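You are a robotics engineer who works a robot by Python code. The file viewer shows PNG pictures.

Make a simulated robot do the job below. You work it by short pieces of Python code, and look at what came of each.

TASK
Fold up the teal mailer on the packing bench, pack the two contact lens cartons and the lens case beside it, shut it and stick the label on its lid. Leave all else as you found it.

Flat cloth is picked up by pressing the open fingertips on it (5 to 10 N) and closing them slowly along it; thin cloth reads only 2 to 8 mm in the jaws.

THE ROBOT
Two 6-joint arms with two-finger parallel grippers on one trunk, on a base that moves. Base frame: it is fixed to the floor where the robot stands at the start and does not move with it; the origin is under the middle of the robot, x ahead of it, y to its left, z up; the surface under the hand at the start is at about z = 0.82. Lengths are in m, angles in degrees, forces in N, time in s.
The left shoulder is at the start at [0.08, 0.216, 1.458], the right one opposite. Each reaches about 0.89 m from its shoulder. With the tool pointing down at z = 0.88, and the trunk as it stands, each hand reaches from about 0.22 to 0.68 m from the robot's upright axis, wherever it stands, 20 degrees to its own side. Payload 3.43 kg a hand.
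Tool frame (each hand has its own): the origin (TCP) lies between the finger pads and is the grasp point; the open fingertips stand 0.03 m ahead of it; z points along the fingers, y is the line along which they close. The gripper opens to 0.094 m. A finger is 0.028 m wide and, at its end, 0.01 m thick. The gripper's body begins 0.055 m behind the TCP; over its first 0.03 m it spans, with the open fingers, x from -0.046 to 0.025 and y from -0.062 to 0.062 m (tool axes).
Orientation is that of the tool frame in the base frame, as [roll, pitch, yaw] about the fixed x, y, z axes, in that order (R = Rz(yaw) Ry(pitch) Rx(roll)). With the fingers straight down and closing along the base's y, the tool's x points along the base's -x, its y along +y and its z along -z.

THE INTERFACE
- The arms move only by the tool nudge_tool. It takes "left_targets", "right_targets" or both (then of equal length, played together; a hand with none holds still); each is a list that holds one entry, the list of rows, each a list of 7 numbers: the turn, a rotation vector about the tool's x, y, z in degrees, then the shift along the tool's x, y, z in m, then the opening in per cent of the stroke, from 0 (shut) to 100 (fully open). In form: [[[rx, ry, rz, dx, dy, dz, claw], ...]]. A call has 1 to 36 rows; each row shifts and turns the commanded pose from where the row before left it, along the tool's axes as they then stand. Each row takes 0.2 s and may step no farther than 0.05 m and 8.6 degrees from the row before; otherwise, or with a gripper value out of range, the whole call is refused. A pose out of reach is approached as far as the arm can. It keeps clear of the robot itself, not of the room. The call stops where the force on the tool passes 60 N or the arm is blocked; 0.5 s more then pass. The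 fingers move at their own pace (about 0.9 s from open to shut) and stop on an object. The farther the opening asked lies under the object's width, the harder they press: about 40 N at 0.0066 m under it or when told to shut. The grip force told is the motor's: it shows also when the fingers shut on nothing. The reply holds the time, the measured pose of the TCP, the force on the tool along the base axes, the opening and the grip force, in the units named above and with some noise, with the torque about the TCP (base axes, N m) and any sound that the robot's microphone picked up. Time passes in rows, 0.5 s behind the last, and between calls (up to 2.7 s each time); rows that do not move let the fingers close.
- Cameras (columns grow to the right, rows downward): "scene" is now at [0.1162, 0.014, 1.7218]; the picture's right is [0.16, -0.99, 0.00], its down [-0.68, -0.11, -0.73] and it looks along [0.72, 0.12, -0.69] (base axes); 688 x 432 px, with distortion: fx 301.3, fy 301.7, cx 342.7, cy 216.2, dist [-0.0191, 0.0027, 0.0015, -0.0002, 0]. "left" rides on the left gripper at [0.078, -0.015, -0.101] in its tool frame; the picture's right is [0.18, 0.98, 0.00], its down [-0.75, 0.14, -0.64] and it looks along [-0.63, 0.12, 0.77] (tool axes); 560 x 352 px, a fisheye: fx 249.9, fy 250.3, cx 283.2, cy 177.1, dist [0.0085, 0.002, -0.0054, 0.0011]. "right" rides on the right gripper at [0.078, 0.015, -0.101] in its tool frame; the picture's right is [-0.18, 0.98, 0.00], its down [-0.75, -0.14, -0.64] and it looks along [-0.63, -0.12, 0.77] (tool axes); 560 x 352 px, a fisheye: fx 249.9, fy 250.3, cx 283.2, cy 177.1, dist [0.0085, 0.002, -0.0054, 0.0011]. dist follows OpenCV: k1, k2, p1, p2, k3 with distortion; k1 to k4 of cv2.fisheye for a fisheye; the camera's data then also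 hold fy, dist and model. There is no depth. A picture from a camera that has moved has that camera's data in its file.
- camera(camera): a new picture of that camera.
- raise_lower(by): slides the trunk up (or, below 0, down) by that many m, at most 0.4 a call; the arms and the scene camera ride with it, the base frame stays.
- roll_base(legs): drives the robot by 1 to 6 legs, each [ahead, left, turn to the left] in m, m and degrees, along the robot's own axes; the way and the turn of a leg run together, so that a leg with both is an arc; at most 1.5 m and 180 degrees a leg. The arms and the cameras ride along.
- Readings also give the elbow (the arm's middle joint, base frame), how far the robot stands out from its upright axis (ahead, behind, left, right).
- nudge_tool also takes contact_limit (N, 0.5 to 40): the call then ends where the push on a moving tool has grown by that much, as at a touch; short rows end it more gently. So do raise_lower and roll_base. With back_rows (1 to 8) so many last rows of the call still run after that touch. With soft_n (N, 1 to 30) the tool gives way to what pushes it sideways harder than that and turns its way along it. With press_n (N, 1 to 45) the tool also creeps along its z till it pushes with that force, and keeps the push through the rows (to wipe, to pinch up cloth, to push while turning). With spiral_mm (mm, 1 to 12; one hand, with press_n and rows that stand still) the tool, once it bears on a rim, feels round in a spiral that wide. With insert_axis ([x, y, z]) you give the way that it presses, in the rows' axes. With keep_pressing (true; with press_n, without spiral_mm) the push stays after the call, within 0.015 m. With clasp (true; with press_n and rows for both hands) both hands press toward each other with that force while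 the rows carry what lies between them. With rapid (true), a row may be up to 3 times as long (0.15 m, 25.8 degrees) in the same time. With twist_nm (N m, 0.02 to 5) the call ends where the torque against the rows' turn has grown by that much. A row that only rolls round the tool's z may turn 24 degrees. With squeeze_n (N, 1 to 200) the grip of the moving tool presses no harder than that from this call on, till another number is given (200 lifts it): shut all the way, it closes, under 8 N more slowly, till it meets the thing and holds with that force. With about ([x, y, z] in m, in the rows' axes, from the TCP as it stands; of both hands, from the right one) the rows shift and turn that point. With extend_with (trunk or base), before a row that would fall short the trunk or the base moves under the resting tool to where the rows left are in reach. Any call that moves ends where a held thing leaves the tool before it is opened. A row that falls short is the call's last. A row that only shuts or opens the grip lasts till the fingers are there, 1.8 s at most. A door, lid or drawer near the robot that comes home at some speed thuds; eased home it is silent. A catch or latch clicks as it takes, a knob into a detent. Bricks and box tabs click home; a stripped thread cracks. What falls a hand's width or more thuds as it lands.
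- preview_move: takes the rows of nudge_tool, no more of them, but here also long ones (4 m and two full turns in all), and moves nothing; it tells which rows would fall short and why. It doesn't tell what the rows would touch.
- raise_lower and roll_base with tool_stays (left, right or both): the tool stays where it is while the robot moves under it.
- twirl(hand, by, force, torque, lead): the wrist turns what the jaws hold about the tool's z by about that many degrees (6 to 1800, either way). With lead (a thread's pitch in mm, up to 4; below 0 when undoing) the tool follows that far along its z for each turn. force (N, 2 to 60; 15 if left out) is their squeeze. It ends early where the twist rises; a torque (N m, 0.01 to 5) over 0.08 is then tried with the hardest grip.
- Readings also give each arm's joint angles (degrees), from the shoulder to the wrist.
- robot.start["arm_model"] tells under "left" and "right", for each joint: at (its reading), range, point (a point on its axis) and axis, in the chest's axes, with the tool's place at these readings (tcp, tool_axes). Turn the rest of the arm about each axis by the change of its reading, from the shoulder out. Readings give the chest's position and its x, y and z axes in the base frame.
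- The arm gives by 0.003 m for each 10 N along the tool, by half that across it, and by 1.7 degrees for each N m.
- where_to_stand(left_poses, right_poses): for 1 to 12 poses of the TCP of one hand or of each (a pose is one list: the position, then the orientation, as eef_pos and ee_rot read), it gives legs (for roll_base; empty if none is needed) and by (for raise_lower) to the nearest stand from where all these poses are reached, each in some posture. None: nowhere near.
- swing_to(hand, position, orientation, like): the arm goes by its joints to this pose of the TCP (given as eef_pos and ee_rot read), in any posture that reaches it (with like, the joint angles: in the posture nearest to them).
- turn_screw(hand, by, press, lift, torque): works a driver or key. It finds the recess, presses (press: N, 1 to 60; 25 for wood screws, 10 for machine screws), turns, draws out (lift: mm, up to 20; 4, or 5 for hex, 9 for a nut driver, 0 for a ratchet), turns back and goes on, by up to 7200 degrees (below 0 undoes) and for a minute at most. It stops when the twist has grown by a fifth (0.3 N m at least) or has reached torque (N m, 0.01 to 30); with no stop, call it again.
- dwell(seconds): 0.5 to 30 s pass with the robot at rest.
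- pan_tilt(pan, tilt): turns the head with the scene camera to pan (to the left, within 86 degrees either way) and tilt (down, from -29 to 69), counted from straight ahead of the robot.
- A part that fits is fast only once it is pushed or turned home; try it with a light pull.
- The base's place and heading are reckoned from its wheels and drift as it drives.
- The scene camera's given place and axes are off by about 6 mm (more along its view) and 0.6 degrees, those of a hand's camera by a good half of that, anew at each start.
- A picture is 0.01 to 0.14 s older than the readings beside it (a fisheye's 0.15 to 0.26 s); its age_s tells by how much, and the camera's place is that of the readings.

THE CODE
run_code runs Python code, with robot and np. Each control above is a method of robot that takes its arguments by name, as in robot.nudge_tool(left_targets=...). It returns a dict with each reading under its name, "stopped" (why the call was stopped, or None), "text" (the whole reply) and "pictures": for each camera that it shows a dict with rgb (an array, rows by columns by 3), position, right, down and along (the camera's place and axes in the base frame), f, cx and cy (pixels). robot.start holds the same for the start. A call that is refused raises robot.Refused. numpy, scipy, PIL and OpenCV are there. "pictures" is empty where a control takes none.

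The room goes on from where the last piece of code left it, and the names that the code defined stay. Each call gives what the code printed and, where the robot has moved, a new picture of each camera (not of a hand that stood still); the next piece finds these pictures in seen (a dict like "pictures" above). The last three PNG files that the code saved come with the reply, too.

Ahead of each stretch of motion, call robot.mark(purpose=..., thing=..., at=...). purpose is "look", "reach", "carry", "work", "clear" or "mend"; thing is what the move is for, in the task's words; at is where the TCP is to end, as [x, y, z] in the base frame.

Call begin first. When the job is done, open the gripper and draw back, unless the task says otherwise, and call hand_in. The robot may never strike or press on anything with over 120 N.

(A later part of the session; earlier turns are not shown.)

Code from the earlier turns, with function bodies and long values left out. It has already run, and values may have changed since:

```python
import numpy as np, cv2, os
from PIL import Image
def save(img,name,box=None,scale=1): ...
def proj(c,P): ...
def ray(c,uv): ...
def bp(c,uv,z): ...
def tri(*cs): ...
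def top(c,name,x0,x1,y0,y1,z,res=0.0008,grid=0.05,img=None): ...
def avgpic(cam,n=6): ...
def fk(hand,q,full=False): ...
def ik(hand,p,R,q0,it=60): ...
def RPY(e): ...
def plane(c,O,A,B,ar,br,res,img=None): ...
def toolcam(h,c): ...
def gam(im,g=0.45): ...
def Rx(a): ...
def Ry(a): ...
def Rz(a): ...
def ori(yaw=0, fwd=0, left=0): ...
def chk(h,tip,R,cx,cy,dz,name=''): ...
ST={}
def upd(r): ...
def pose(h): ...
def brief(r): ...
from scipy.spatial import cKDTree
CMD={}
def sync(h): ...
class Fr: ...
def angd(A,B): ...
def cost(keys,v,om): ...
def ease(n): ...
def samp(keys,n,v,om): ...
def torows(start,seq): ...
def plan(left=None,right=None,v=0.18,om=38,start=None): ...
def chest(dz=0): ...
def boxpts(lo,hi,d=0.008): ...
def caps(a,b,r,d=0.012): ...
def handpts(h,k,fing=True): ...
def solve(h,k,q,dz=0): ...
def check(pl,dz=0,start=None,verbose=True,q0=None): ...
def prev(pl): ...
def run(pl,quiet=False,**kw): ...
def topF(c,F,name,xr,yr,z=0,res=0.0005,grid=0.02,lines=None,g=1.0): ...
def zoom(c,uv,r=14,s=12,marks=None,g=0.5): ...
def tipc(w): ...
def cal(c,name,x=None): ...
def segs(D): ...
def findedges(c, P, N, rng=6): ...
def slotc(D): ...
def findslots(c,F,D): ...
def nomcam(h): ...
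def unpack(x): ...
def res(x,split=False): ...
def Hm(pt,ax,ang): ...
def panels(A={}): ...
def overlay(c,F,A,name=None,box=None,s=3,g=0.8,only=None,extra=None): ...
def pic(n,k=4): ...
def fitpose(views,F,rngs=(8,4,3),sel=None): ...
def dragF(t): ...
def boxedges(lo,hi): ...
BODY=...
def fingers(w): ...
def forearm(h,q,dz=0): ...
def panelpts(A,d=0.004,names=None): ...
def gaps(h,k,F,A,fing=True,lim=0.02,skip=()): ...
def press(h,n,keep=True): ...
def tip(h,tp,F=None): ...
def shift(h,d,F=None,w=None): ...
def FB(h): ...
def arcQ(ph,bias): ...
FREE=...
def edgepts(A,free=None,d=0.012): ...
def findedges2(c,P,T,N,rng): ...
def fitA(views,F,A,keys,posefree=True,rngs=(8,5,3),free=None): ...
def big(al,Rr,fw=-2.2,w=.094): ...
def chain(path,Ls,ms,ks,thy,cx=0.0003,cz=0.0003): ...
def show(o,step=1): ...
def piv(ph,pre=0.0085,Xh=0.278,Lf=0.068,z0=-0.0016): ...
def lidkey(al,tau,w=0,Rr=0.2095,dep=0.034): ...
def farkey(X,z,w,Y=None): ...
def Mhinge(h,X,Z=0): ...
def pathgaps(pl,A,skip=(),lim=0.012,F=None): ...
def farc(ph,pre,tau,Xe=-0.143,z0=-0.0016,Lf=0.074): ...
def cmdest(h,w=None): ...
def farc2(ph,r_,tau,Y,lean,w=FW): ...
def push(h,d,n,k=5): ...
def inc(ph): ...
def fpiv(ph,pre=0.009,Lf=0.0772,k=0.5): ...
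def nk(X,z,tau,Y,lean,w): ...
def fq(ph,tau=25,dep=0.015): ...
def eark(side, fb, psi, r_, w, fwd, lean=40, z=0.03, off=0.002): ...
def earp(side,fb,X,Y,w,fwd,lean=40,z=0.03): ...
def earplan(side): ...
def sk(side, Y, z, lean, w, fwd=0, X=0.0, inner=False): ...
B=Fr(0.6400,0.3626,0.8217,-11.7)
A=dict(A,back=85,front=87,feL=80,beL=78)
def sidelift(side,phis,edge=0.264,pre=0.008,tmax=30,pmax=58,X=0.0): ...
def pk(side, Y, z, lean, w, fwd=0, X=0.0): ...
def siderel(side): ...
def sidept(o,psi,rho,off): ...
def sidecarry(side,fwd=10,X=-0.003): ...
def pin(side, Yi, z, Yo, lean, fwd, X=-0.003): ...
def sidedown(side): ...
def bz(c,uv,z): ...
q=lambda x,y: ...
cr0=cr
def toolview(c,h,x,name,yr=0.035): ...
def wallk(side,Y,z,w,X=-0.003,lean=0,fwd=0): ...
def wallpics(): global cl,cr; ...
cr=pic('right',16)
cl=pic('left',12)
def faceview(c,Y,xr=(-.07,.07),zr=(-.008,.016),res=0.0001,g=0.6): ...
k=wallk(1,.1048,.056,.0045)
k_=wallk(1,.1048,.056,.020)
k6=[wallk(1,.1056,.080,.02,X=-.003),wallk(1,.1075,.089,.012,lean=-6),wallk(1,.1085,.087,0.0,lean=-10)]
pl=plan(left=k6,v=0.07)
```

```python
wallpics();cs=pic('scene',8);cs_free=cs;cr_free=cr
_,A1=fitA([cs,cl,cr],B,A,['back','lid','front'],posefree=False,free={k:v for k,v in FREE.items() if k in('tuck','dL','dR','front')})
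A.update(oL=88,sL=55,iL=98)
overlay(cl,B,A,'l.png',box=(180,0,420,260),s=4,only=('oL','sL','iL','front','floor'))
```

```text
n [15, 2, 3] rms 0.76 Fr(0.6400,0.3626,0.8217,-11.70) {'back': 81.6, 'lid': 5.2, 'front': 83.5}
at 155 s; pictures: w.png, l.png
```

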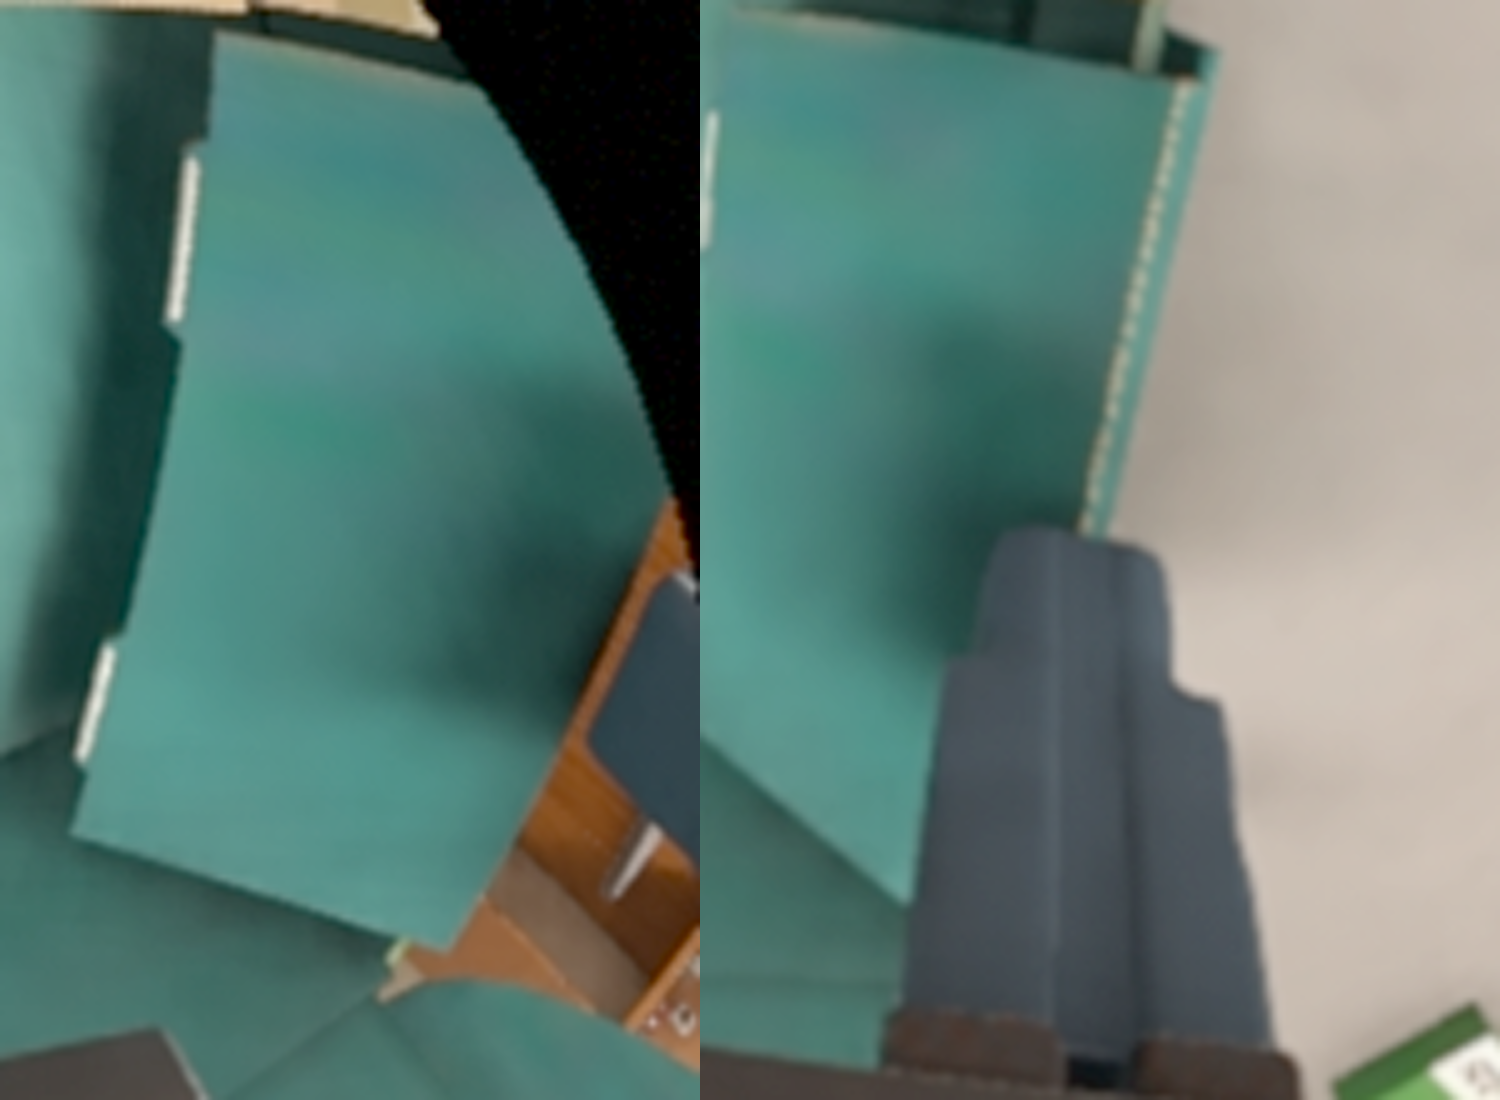

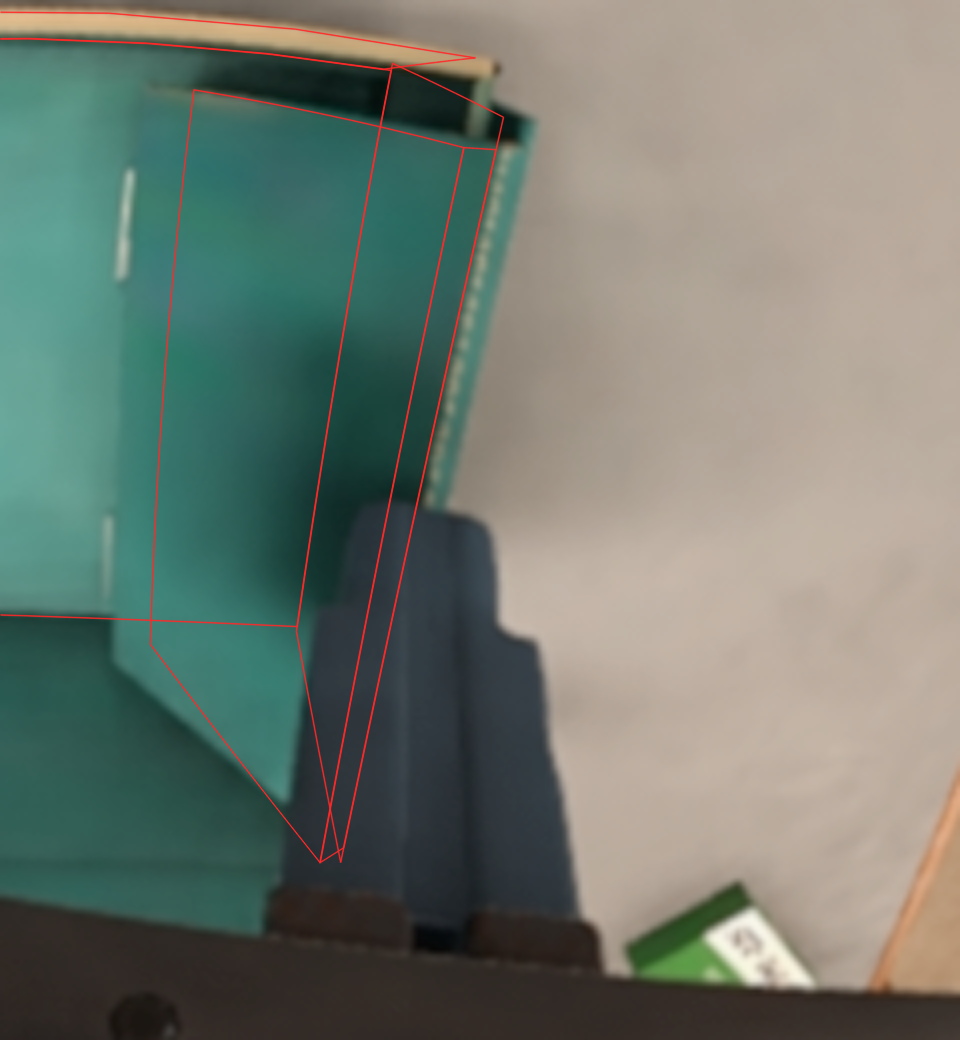

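```python
def pressd(h,d,n,keep=True,k=6):
    R=CMD[h][1];d=np.array(d,float);d/=np.linalg.norm(d);ax=[float(v) for v in R.T@B.R@d];row=[0,0,0,0,0,0,CMD[h][2]/0.094*100]
    r=upd(robot.nudge_tool(**{h+'_targets':[[row]*k]},press_n=n,keep_pressing=keep,insert_axis=ax));brief(r);return r
robot.mark(purpose='work',thing='mailer left side wall',at=[float(x) for x in CMD['left'][0]-[0,0,.008]])
r=pressd('left',[0,-.15,-1],36);print(FB('left'),FB('right'),tip('left',(0,0,.03)))
```

```text
t 156.4 stopped: None
  left [0.657, 0.4586, 0.9271] [169.3, 0.0, 168.4] F [-5.1, -0.4, 35.2] T [0.3, 0.21, 0.0] w 0.0 28.4 q [-11.3, -3.3, 0.0, 98.1, -10.4, -95.4, 1.1]
  right [0.6291, 0.3044, 0.8536] [161.8, 6.5, 166.4] F [1.0, -1.2, 31.2] T [-0.05, 0.25, 0.01] w 0.0082 0.0 q [-34.2, -0.9, 0.0, 81.1, 9.2, -63.4, 41.5]
  >> left joints allow a turn about the tool's z of: [170.0, -170.0]
  chest z 1.4992
[-4.9129 -1.4259 35.2   ] [ 1.2226 -0.9723 31.2   ] [-0.0028  0.103   0.0759]
at 156 s; pictures: scene, left
```

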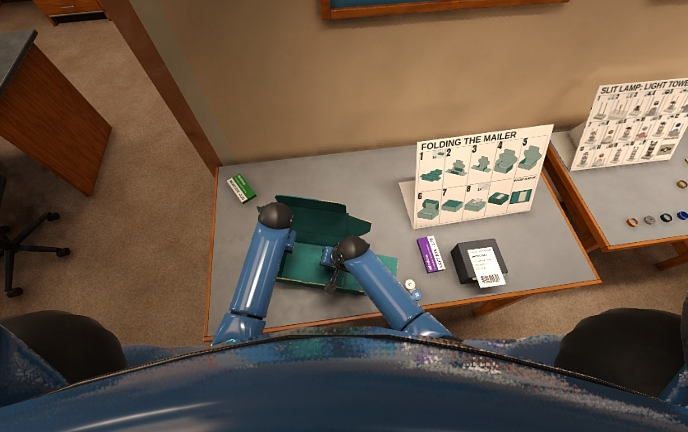

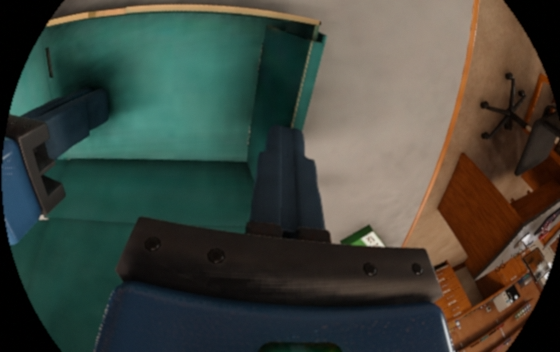

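```python
wallpics();cs=pic('scene',8)
_,A1=fitA([cs,cl,cr],B,A,['back','lid','front'],posefree=False,free={k:v for k,v in FREE.items() if k in('tuck','dL','dR','front')})
Image.fromarray(np.vstack([faceview(c,.1015,zr=(.064,.088),xr=(-.04,.10)) for c in(cr0,cr_free,cr)])).save('f.png')
Image.fromarray(np.hstack([cv2.resize(gam(c['rgb'],0.8)[185:300,240:390],None,fx=5,fy=5,interpolation=cv2.INTER_CUBIC) for c in(cs_free,cs)])).save('s.png')
```

```text
n [15, 0, 3] rms 0.73 Fr(0.6400,0.3626,0.8217,-11.70) {'back': 82.2, 'lid': 5.3, 'front': 83.5}
at 156 s; pictures: w.png, f.png, s.png
```

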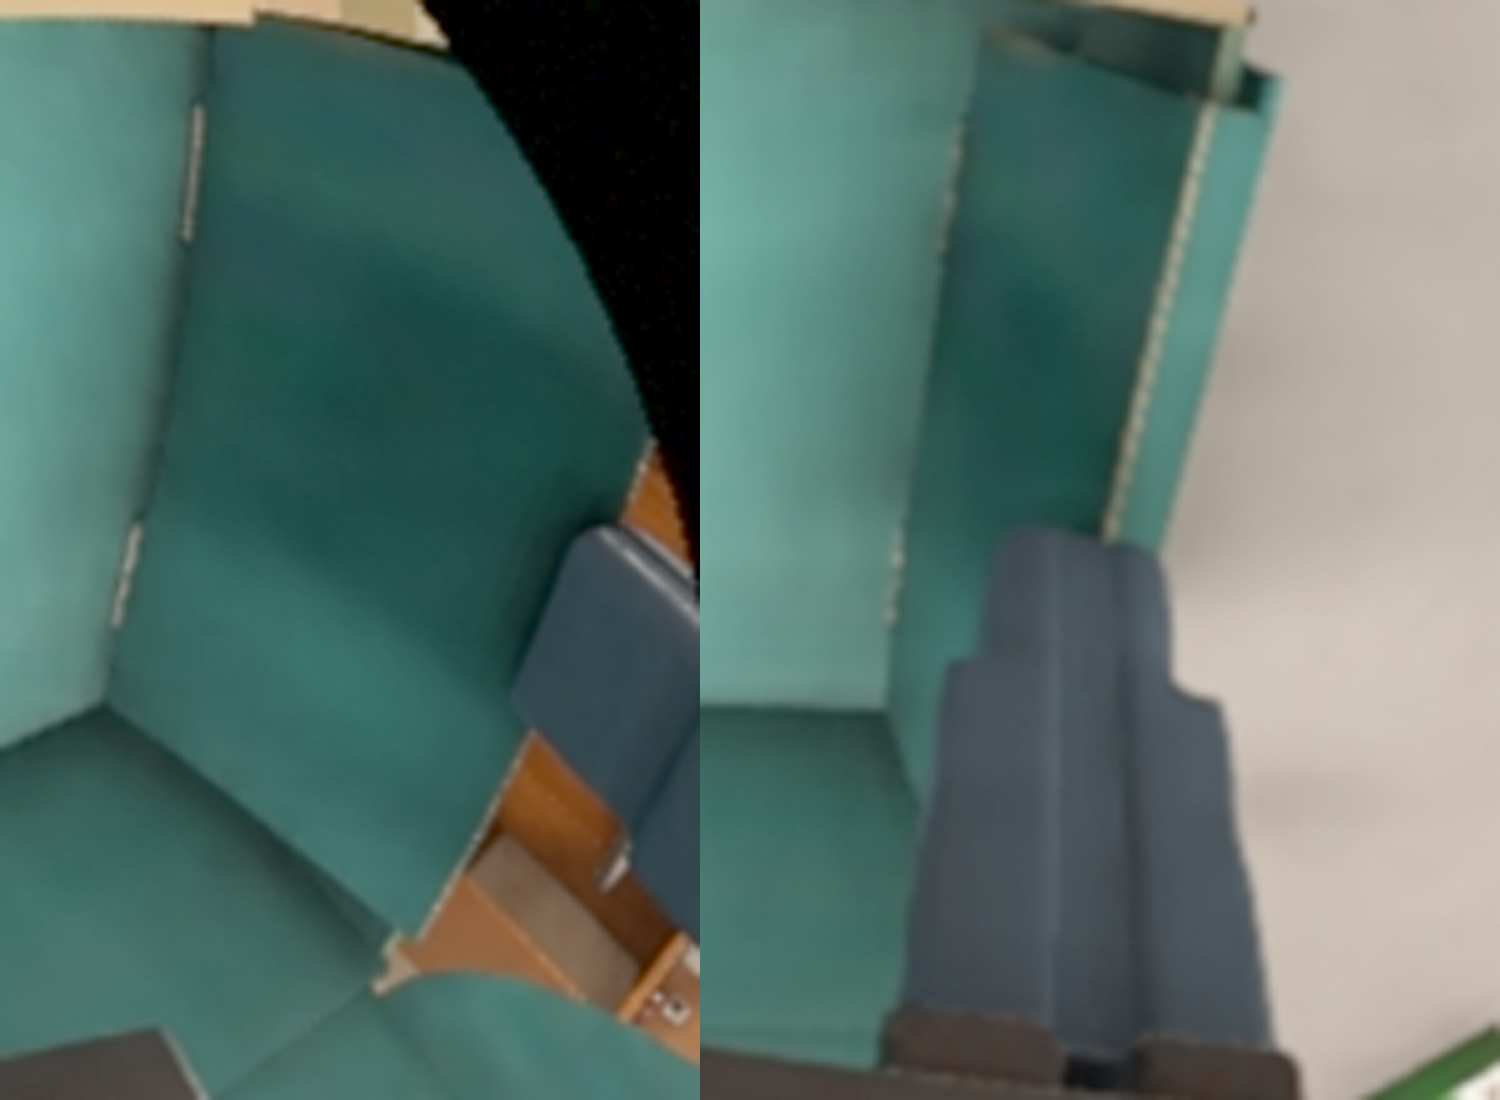

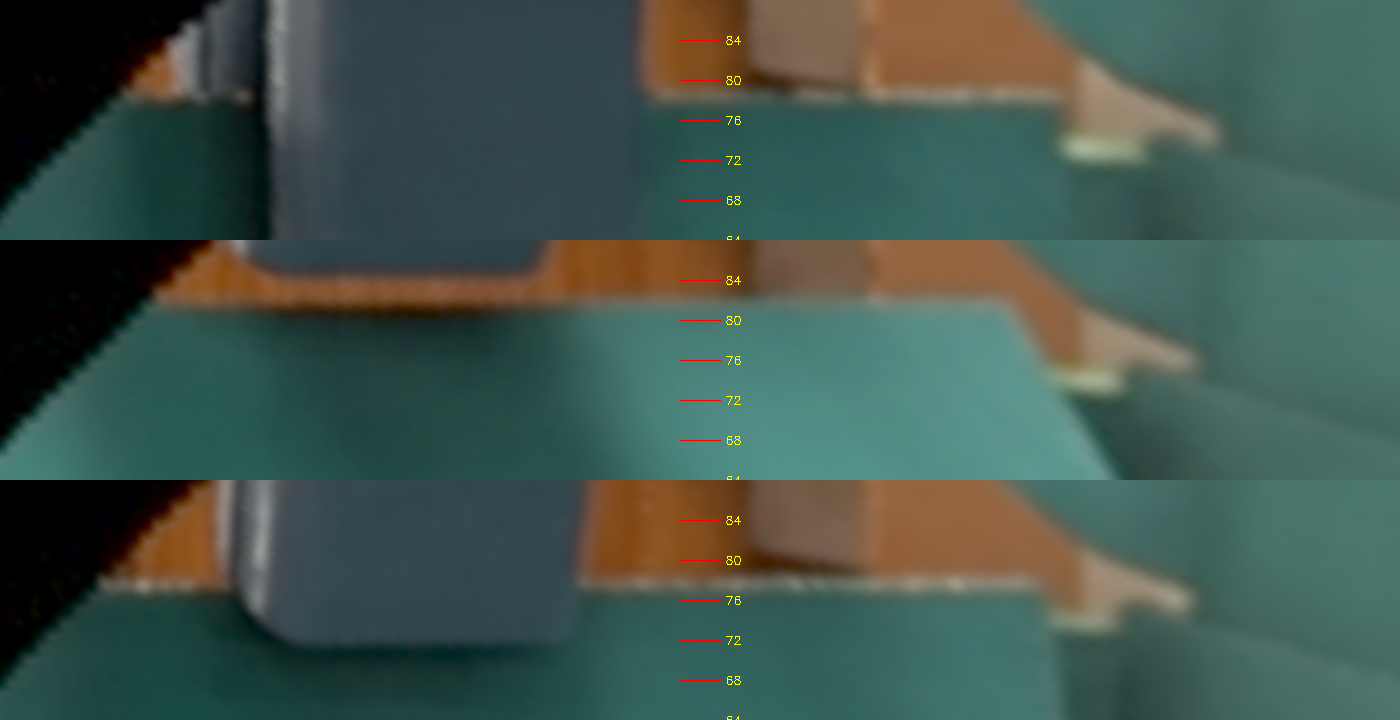

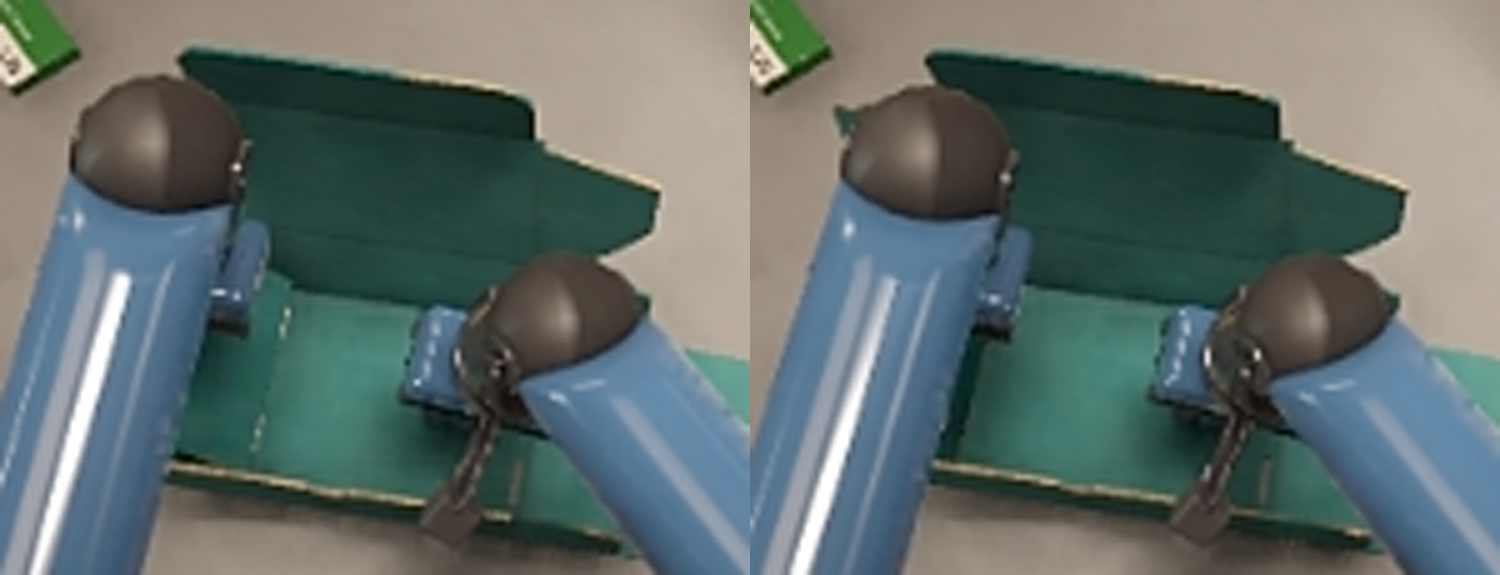

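```python
A.update(back=82.5,lid=4,front=83.5,oL=88,sL=88,iL=84)
P=BODY['right']
for z0,z1 in[(-.06,-.05),(-.075,-.06),(-.09,-.075),(-.11,-.09),(-.13,-.11),(-.16,-.13),(-.2,-.16),(-.3,-.2)]:
    m=(P[:,2]>z0)&(P[:,2]<=z1)
    if m.any(): print(z0,z1,P[m].min(0),P[m].max(0))
pL,RL=pose('left');kL=[pL,RL,0.0];qL=np.array(ST['left_joint angles'])
TL=cKDTree(np.vstack([handpts('left',kL),forearm('left',qL,0)]))
PP=panelpts(A,names=['front','back','lid','floor','dL','dR','feR','beR','tuck']);TB=cKDTree(B.P(np.vstack(list(PP.values()))))
def pushk(yaw,fwd,lean,X,Yp,zp,w):
    R=B.R@ori(yaw,fwd,lean);f=fingers(w)@R.T;fb=f@B.R
    i=np.argmax(fb[:,1]-0.02*fb[:,2]);m=(fb[:,1]>fb[i,1]-0.0005)
    c=f[m].mean(0)
    return [B.P(np.array([X,Yp,zp]))-c,R,w]
res=[];qR=np.array(ST['right_joint angles'])
for yaw in(-30,-15,0,15,30,45):
 for fwd in(-10,0,10,20):
  for lean in(30,40,50):
   for X in(-.03,0,.02,.04):
    for zp,w in((.02,0.002),(.035,0.002)):
     k=pushk(yaw,fwd,lean,X,.102,zp,w);H=handpts('right',k)
     d1=TL.query(H)[0].min();d2=TB.query(H)[0].min()
     res.append((round(min(d1,d2*1.6),4),round(d1,3),round(d2,3),yaw,fwd,lean,X,zp,w))
res.sort(reverse=True)
for x in res[:25]: print(x)
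```

```text
-0.06 -0.05 [-0.025 -0.051 -0.055] [ 0.025  0.051 -0.055]
-0.075 -0.06 [-0.046 -0.051 -0.073] [ 0.025  0.051 -0.061]
-0.09 -0.075 [-0.046  -0.051  -0.0891] [ 0.025   0.051  -0.0776]
-0.11 -0.09 [-0.046 -0.051 -0.109] [ 0.1    0.051 -0.091]
-0.13 -0.11 [-0.046  -0.051  -0.1295] [ 0.1     0.051  -0.1122]
-0.16 -0.13 [-0.0369 -0.0369 -0.1599] [ 0.0366  0.0366 -0.1301]
-0.2 -0.16 [-0.0423 -0.0426 -0.1995] [ 0.0426  0.0422 -0.1606]
-0.3 -0.2 [-0.0439 -0.0434 -0.2487] [ 0.0437  0.044  -0.2   ]
(np.float64(0.0144), np.float64(0.014), np.float64(0.01), 30, 0, 50, -0.03, 0.035, 0.002)
(np.float64(0.0128), np.float64(0.018), np.float64(0.008), 30, 20, 50, 0, 0.035, 0.002)
(np.float64(0.0078), np.float64(0.008), np.float64(0.007), 30, 10, 50, 0, 0.035, 0.002)
(np.float64(0.0076), np.float64(0.01), np.float64(0.005), 15, 20, 50, 0, 0.02, 0.002)
(np.float64(0.0074), np.float64(0.007), np.float64(0.018), 0, 0, 50, 0, 0.035, 0.002)
(np.float64(0.0072), np.float64(0.007), np.float64(0.007), 30, -10, 50, -0.03, 0.035, 0.002)
(np.float64(0.0072), np.float64(0.007), np.float64(0.005), -30, 0, 50, -0.03, 0.035, 0.002)
(np.float64(0.007), np.float64(0.007), np.float64(0.011), -30, 10, 50, 0.02, 0.035, 0.002)
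(np.float64(0.0069), np.float64(0.007), np.float64(0.018), 0, 0, 50, -0.03, 0.035, 0.002)
(np.float64(0.0069), np.float64(0.007), np.float64(0.014), 0, -10, 50, -0.03, 0.035, 0.002)
(np.float64(0.0069), np.float64(0.007), np.float64(0.013), 0, 0, 50, 0.02, 0.035, 0.002)
(np.float64(0.0068), np.float64(0.007), np.float64(0.011), -30, 10, 50, 0, 0.035, 0.002)
(np.float64(0.0068), np.float64(0.007), np.float64(0.01), -30, 20, 50, 0.02, 0.035, 0.002)
(np.float64(0.0068), np.float64(0.007), np.float64(0.01), -30, 0, 50, 0, 0.035, 0.002)
(np.float64(0.0068), np.float64(0.007), np.float64(0.006), 30, -10, 50, 0, 0.035, 0.002)
(np.float64(0.0067), np.float64(0.007), np.float64(0.008), -30, -10, 50, -0.03, 0.035, 0.002)
(np.float64(0.0066), np.float64(0.011), np.float64(0.004), 15, 10, 40, -0.03, 0.035, 0.002)
(np.float64(0.0066), np.float64(0.007), np.float64(0.017), 0, 10, 50, 0.02, 0.035, 0.002)
(np.float64(0.0065), np.float64(0.007), np.float64(0.017), 0, 20, 50, 0, 0.035, 0.002)
(np.float64(0.0065), np.float64(0.007), np.float64(0.012), 0, 10, 50, -0.03, 0.035, 0.002)
(np.float64(0.0065), np.float64(0.006), np.float64(0.014), 0, -10, 50, 0, 0.035, 0.002)
(np.float64(0.0064), np.float64(0.006), np.float64(0.018), 0, 10, 50, 0, 0.035, 0.002)
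(np.float64(0.0064), np.float64(0.006), np.float64(0.015), 0, 20, 50, 0.02, 0.035, 0.002)
(np.float64(0.0064), np.float64(0.006), np.float64(0.006), 0, 20, 50, 0.04, 0.035, 0.002)
(np.float64(0.0063), np.float64(0.018), np.float64(0.004), 0, 20, 50, 0, 0.02, 0.002)
at 156 s; pictures: none, as the robot has not moved
```

```python
res=[]
for yaw in(0,10,20,30,40):
 for fwd in(5,12,20,28):
  for lean in(45,52,58):
   for X in(-.03,-.015,0,.015,.03):
    for zp in(.025,.033,.04):
     k=pushk(yaw,fwd,lean,X,.102,zp,.002);H=handpts('right',k)[::2]
     d1=TL.query(H)[0].min();d2=TB.query(H)[0].min()
     res.append((round(min(d1,d2*1.6)-0.15*(zp-.025),4),round(d1,3),round(d2,3),yaw,fwd,lean,X,zp))
res.sort(reverse=True)
for x in res[:14]:
    k=pushk(*x[3:7],.102,x[7],.002);qq,e=solve('right',k,qR)
    print([float(v) for v in x],round(e,4),np.round(qq),gaps('right',k,B,A,lim=.016,skip=('iL','oL','beL','feL')))
```

```text
[0.0237, 0.025, 0.016, 0.0, 5.0, 58.0, 0.0, 0.033] 0.0 [-35.  10.   0.  53.  73. -35.  -6.] {'floor': 0.014, 'front': 0.013}
[0.0237, 0.025, 0.016, 0.0, 5.0, 58.0, -0.03, 0.033] 0.0 [-38.   6.   0.  58.  71. -32.  -2.] {'floor': 0.014}
[0.0236, 0.025, 0.016, 0.0, 12.0, 58.0, -0.015, 0.033] 0.0 [-40.   5.   0.  59.  71. -24.  -2.] {'floor': 0.014}
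[0.0225, 0.025, 0.015, 0.0, 20.0, 58.0, 0.0, 0.033] 0.0001 [-43.   4.   0.  59.  73. -13.  -2.] {'floor': 0.014, 'front': 0.012}
[0.0219, 0.025, 0.014, 0.0, 5.0, 58.0, -0.015, 0.033] 0.0 [-36.   8.   0.  55.  72. -34.  -4.] {'floor': 0.014, 'front': 0.014}
[0.021, 0.025, 0.014, 0.0, 5.0, 58.0, 0.015, 0.033] 0.0 [-33.  12.   0.  49.  74. -36.  -9.] {'floor': 0.014, 'back': 0.013, 'front': 0.012, 'lid': 0.015}
[0.0203, 0.022, 0.014, 10.0, 5.0, 58.0, -0.015, 0.033] 0.0 [-38.   6.   0.  57.  72. -32. -13.] {'floor': 0.012, 'front': 0.012}
[0.0201, 0.022, 0.013, 10.0, 5.0, 58.0, -0.03, 0.033] 0.0 [-40.   4.   0.  59.  71. -31. -11.] {'floor': 0.012, 'front': 0.013}
[0.0179, 0.019, 0.016, 10.0, 12.0, 58.0, -0.015, 0.033] 0.0 [-40.   5.   0.  59.  71. -24. -11.] {'floor': 0.015, 'front': 0.011}
[0.0174, 0.019, 0.012, 10.0, 20.0, 58.0, 0.0, 0.033] 0.0001 [-43.   4.   0.  60.  71. -13. -10.] {'floor': 0.015, 'front': 0.007}
[0.0169, 0.025, 0.011, 0.0, 12.0, 58.0, 0.015, 0.033] 0.0 [-36.   9.   0.  54.  74. -27.  -7.] {'floor': 0.014, 'front': 0.007}
[0.0169, 0.019, 0.021, 0.0, 5.0, 58.0, -0.03, 0.04] 0.0 [-38.   5.   0.  60.  69. -33.   1.] {}
[0.0168, 0.019, 0.018, 0.0, 12.0, 58.0, 0.015, 0.04] 0.0 [-36.   8.   0.  57.  71. -27.  -3.] {'front': 0.014}
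[0.0168, 0.019, 0.015, 0.0, 5.0, 58.0, 0.015, 0.04] 0.0 [-33.  11.   0.  52.  71. -37.  -5.] {'back': 0.014, 'lid': 0.015}
at 156 s; pictures: none, as the robot has not moved
```

```python
cmdest('right');cmdest('left')
wR=CMD['right'][2]
kp=lambda Yp:pushk(0,6,57,-.005,Yp,.035,wR)
k7=[B.key([-.009,-.055,.014],ori(0,7,21),wR,(0,0,.03)),B.key([-.007,.01,.028],ori(0,6,42),wR,(0,0,.03)),kp(.086)]
pl=plan(right=k7,v=0.12,om=30);q=check(pl,start={'left':kL,'right':CMD['right']});pathgaps(pl,A,lim=.016);prev(pl)
print(cKDTree(B.P(np.vstack(list(PP.values())))).query(forearm('right',q['right'],0))[0].min())
```

```text
rows 9 hand gap (np.float64(0.033), 8) body z {'right': (np.float64(0.027), 8)} unreach [] dq {'right': 12} q end {'right': array([-34.,   6.,   0.,  58.,  69., -35.,  -3.])}
  gaps right {'floor': (0.001, 0), 'front': (0.013, 8), 'iL': (0.009, 8)}
every row is in reach
0.06038670497518483
at 156 s; pictures: scene
```

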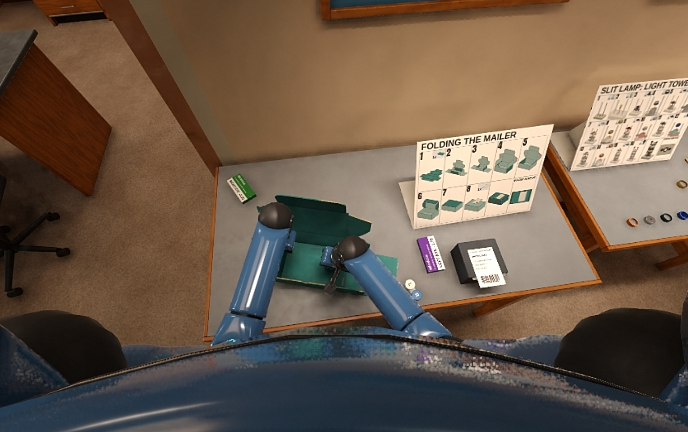

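```python
k7=[shift('right',[0,.001,.012])]+k7
robot.mark(purpose='mend',thing='mailer left inner panel',at=[float(x) for x in k7[-1][0]])
pl=plan(right=k7,v=0.11,om=28)
r=run(pl);print(FB('left'),FB('right'),tip('left',(0,0,.03)))
```

```text
t 158.9 stopped: None
  left [0.6572, 0.4585, 0.927] [169.3, 0.0, 168.5] F [-6.0, 0.3, 35.3] T [0.29, 0.25, 0.01] w 0.0 28.7 q [-11.4, -3.5, 0.0, 98.5, -10.5, -95.5, 1.3]
  right [0.6518, 0.4108, 0.856] [123.9, 2.5, 163.2] F [0.0, 0.1, 0.7] T [-0.02, -0.06, -0.02] w 0.0092 0.1 q [-34.1, 5.8, 0.0, 57.8, 67.9, -35.1, -1.6]
  >> right joints allow a turn about the tool's z of: [170.0, -170.0]
  chest z 1.499
  err right [-0.0024 -0.0018 -0.0053] 1.3
[-5.9362 -0.923  35.3   ] [-0.0203  0.0979  0.7   ] [-0.0026  0.103   0.0758]
at 159 s; pictures: scene, right
```

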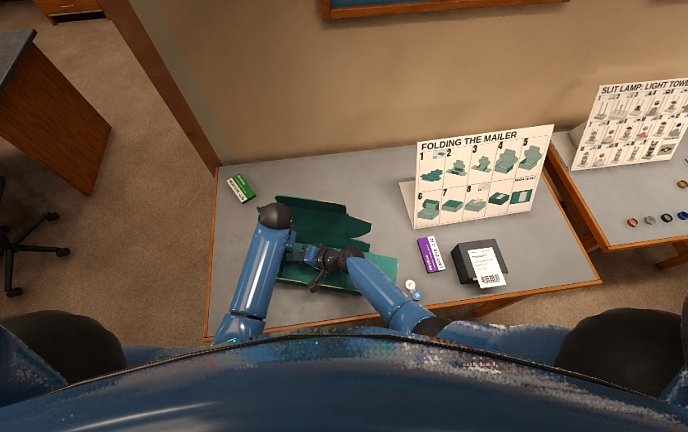

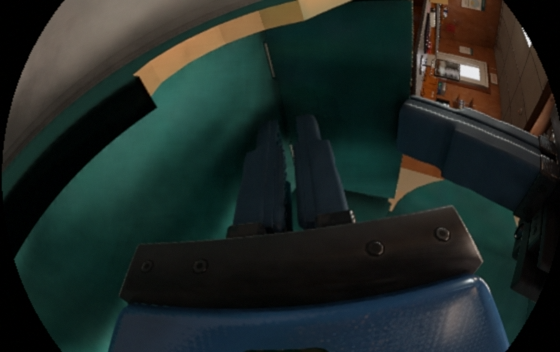

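```python
cl=pic('left',8);cr=pic('right',8)
overlay(cr,B,A,'r.png',s=2.5,only=('oL','sL','iL','floor','back'))
save(gam(cl['rgb'],0.6),'l0.png',(140,0,380,240),4)
```

```text
at 159 s; pictures: r.png, l0.png
```

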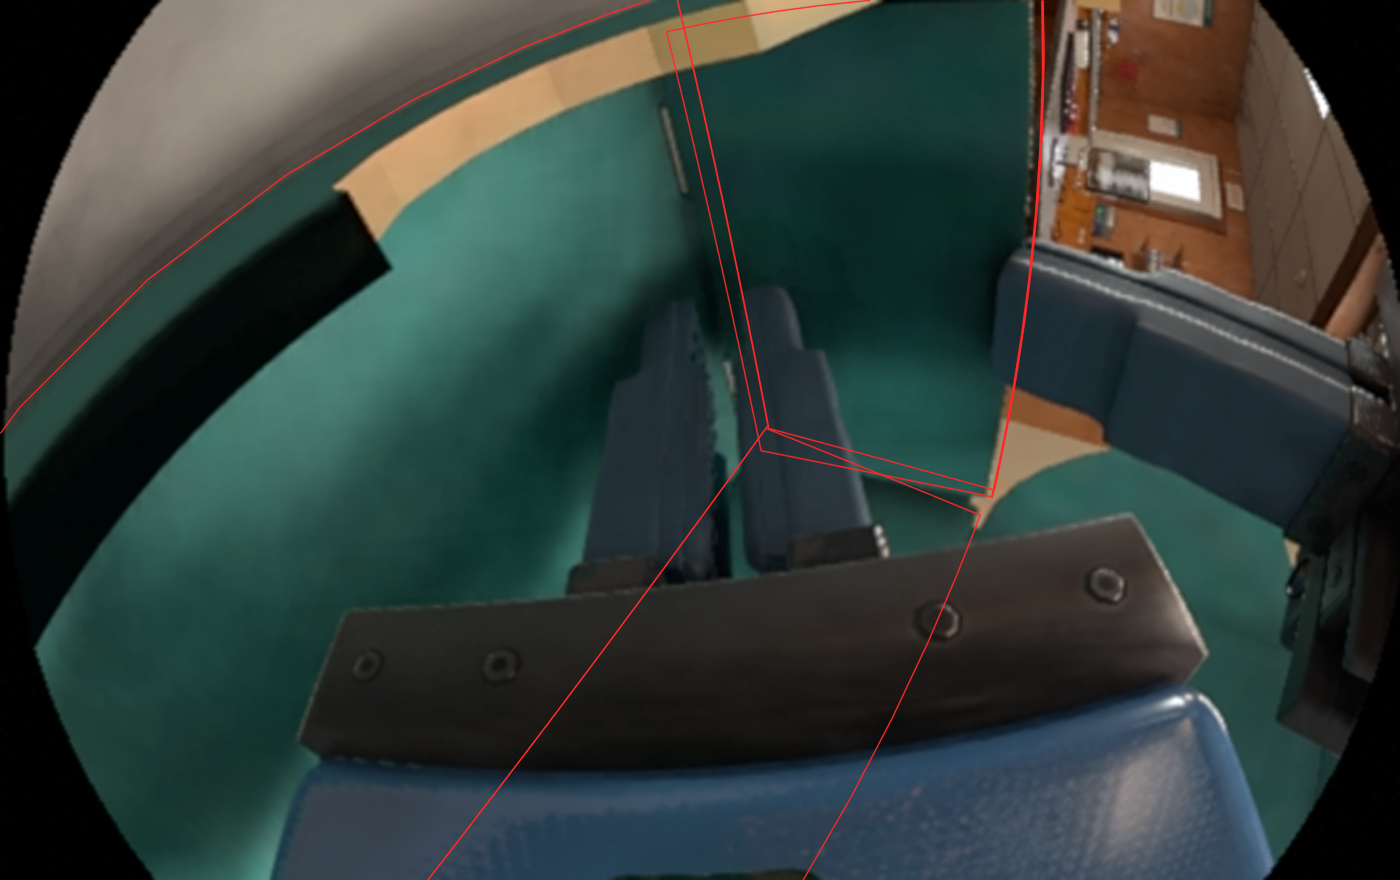

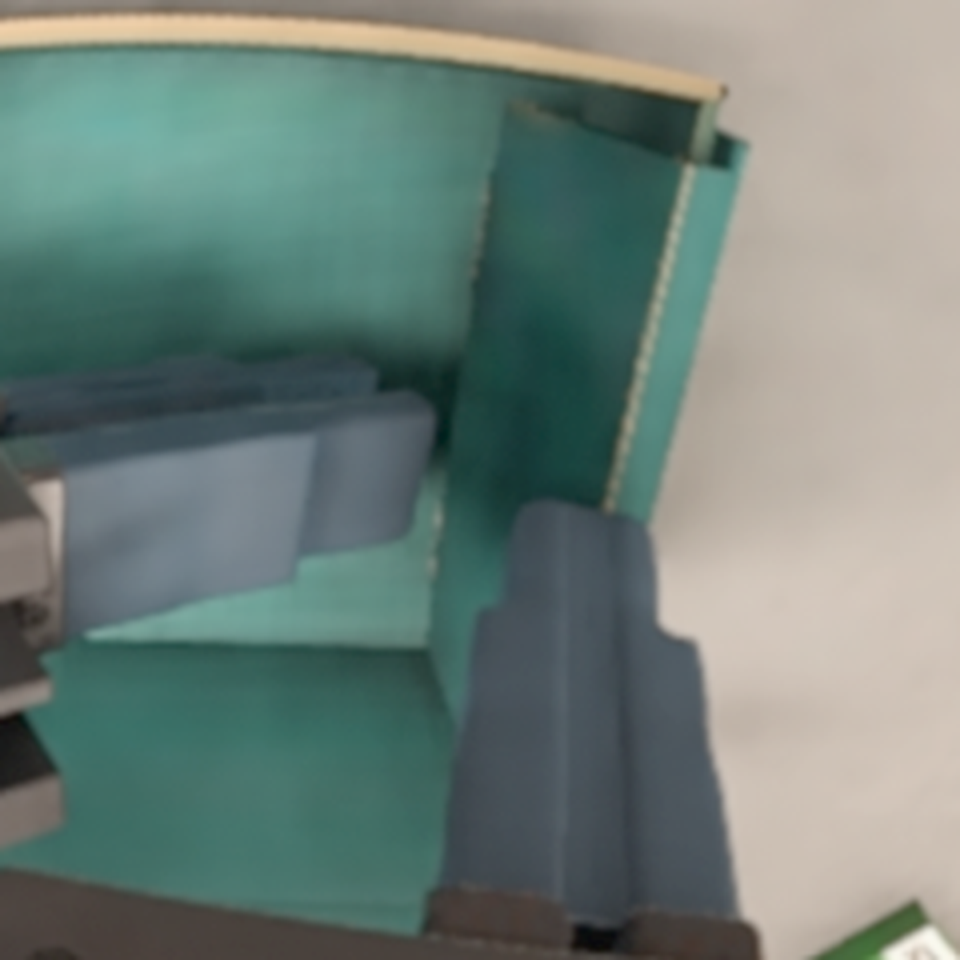

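```python
sync('right');k0=list(CMD['right'])
def pusher(): 
    p,R=pose('right');f=B.inv(p+fingers(wR)@R.T);return f[np.argmax(f[:,1])]
print(pusher())
rows=[[k0[0]+B.R@np.array([0,y,y*0.08]),k0[1],wR] for y in np.arange(.004,.0321,.004)]
robot.mark(purpose='work',thing='mailer left inner panel',at=[float(x) for x in rows[-1][0]])
r=run({'right':rows},contact_limit=15);print(FB('left'),FB('right'),tip('left',(0,0,.03)),pusher())
```

```text
[-0.009   0.0838  0.0292]
t 160.7 stopped: stopped in row 7 (right hand): the force on the tool changed by as much as was asked; the commanded pose now lies on the row's line, as far along as the tool got
  left [0.6575, 0.4589, 0.927] [169.3, 0.1, 168.5] F [-8.1, 0.5, 37.8] T [0.34, 0.23, 0.06] w 0.0 29.3 q [-11.4, -3.5, 0.0, 98.4, -10.7, -95.4, 1.3]
  right [0.6544, 0.4242, 0.8562] [123.8, 2.6, 163.2] F [0.3, -5.8, 0.6] T [0.0, 0.03, -0.01] w 0.0093 0.0 q [-35.7, 7.5, 0.0, 55.8, 68.4, -33.6, -1.2]
  >> right joints allow a turn about the tool's z of: [170.0, -170.0]
  >> stopped in row 7 (right hand): the force on the tool changed by as much as was asked; the commanded pose now lies on the row's line, as far along as the tool got
  chest z 1.5
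  err right [0. 0. 0.] 0.0
[-8.0331 -1.153  37.8   ] [ 1.4699 -5.6187  0.6   ] [-0.0024  0.1034  0.0758] [-0.0092  0.0975  0.0294]
at 161 s; pictures: scene, right
```

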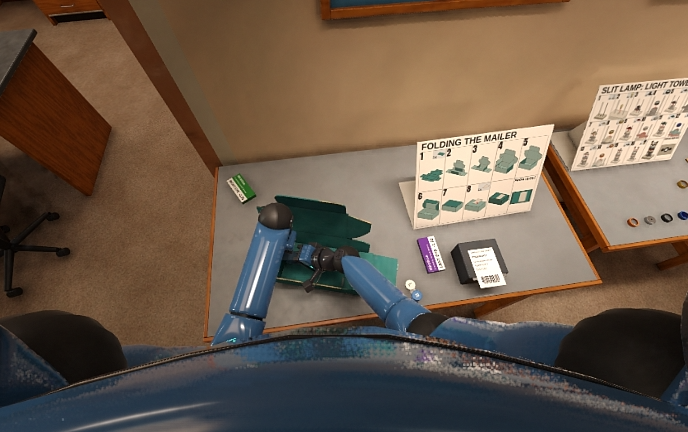

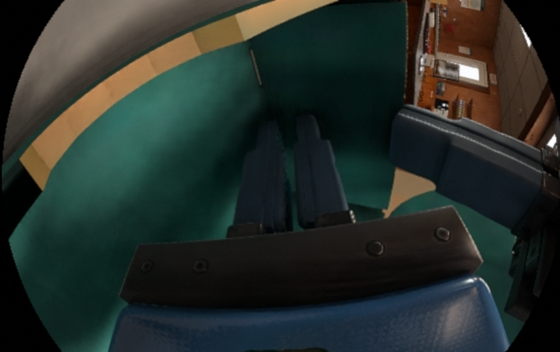

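```python
cl=pic('left',8);cr=pic('right',8)
save(gam(cr['rgb'],0.5),'r.png',(200,0,460,230),4)
save(gam(cl['rgb'],0.6),'l0.png',(200,0,380,180),5)
```

```text
at 161 s; pictures: r.png, l0.png
```

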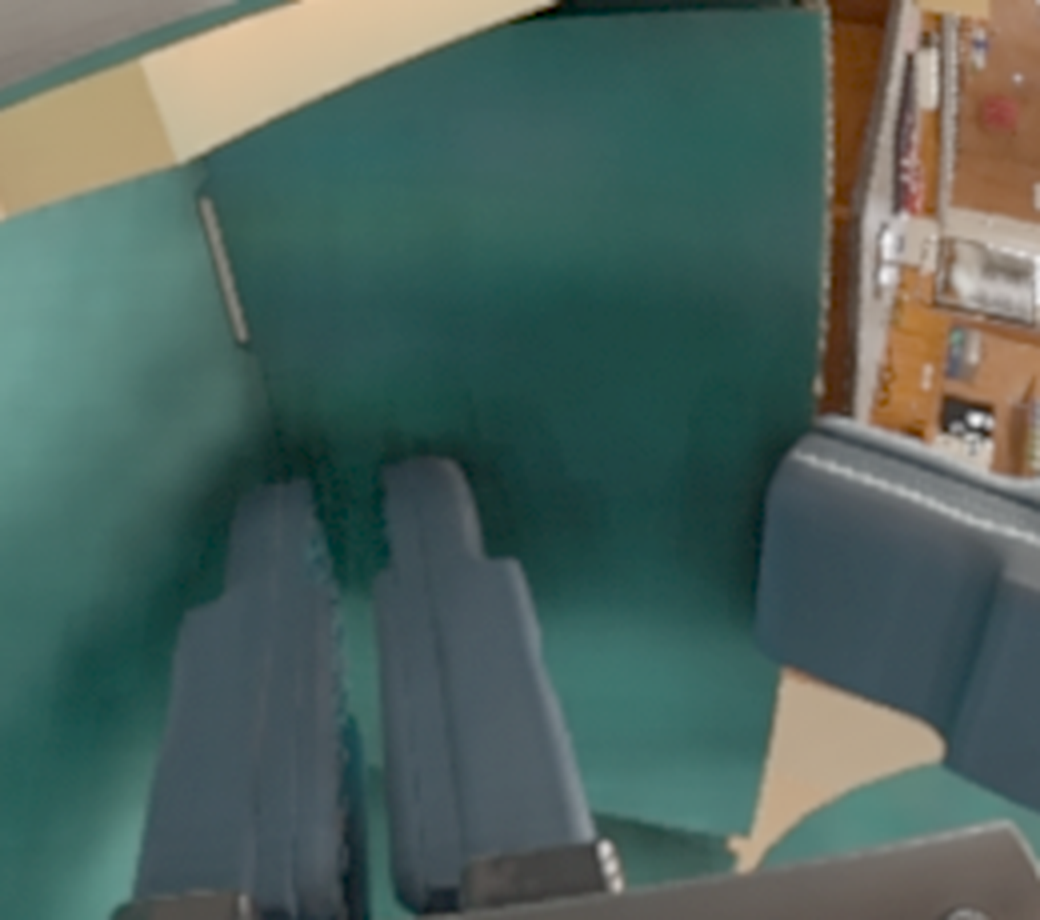

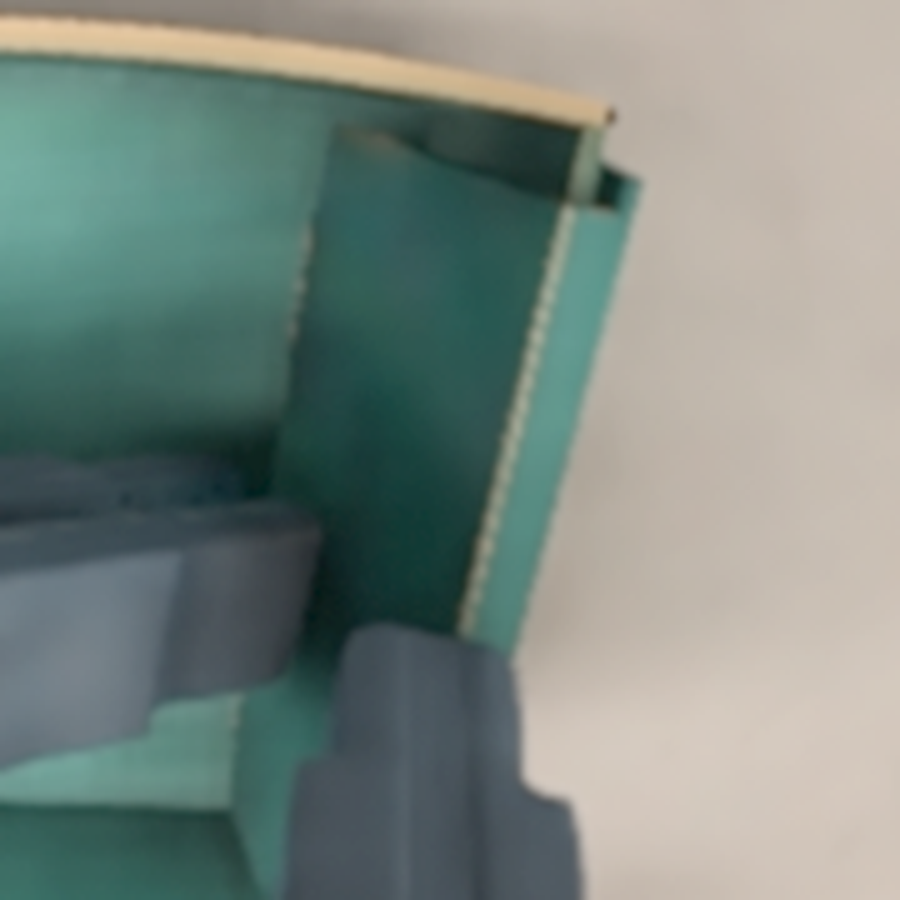

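```python
fr=[robot.camera(camera='right')['pictures']['right']['rgb'].astype(np.float32) for i in range(30)]
m=np.mean(fr,0);cr=pic('right',2)
def enh(m,box,s,g=.5):
    a=m[box[1]:box[3],box[0]:box[2]]/255;a=a**g;lo,hi=np.percentile(a,[1,99.5]);a=np.clip((a-lo)/(hi-lo),0,1)
    return cv2.resize((a*255).astype(np.uint8),None,fx=s,fy=s,interpolation=cv2.INTER_CUBIC)
Image.fromarray(enh(m,(235,30,295,125),11)).save('r.png')
cr['rgb']=np.round(m).astype(np.uint8)
Image.fromarray(faceview(cr,.092,xr=(-.07,0.0),zr=(-.012,.016),res=0.00005,g=.45)).save('f.png')
print(B.inv(cr['position']))
```

```text
[-0.08   -0.0036  0.0912]
at 161 s; pictures: r.png, f.png
```

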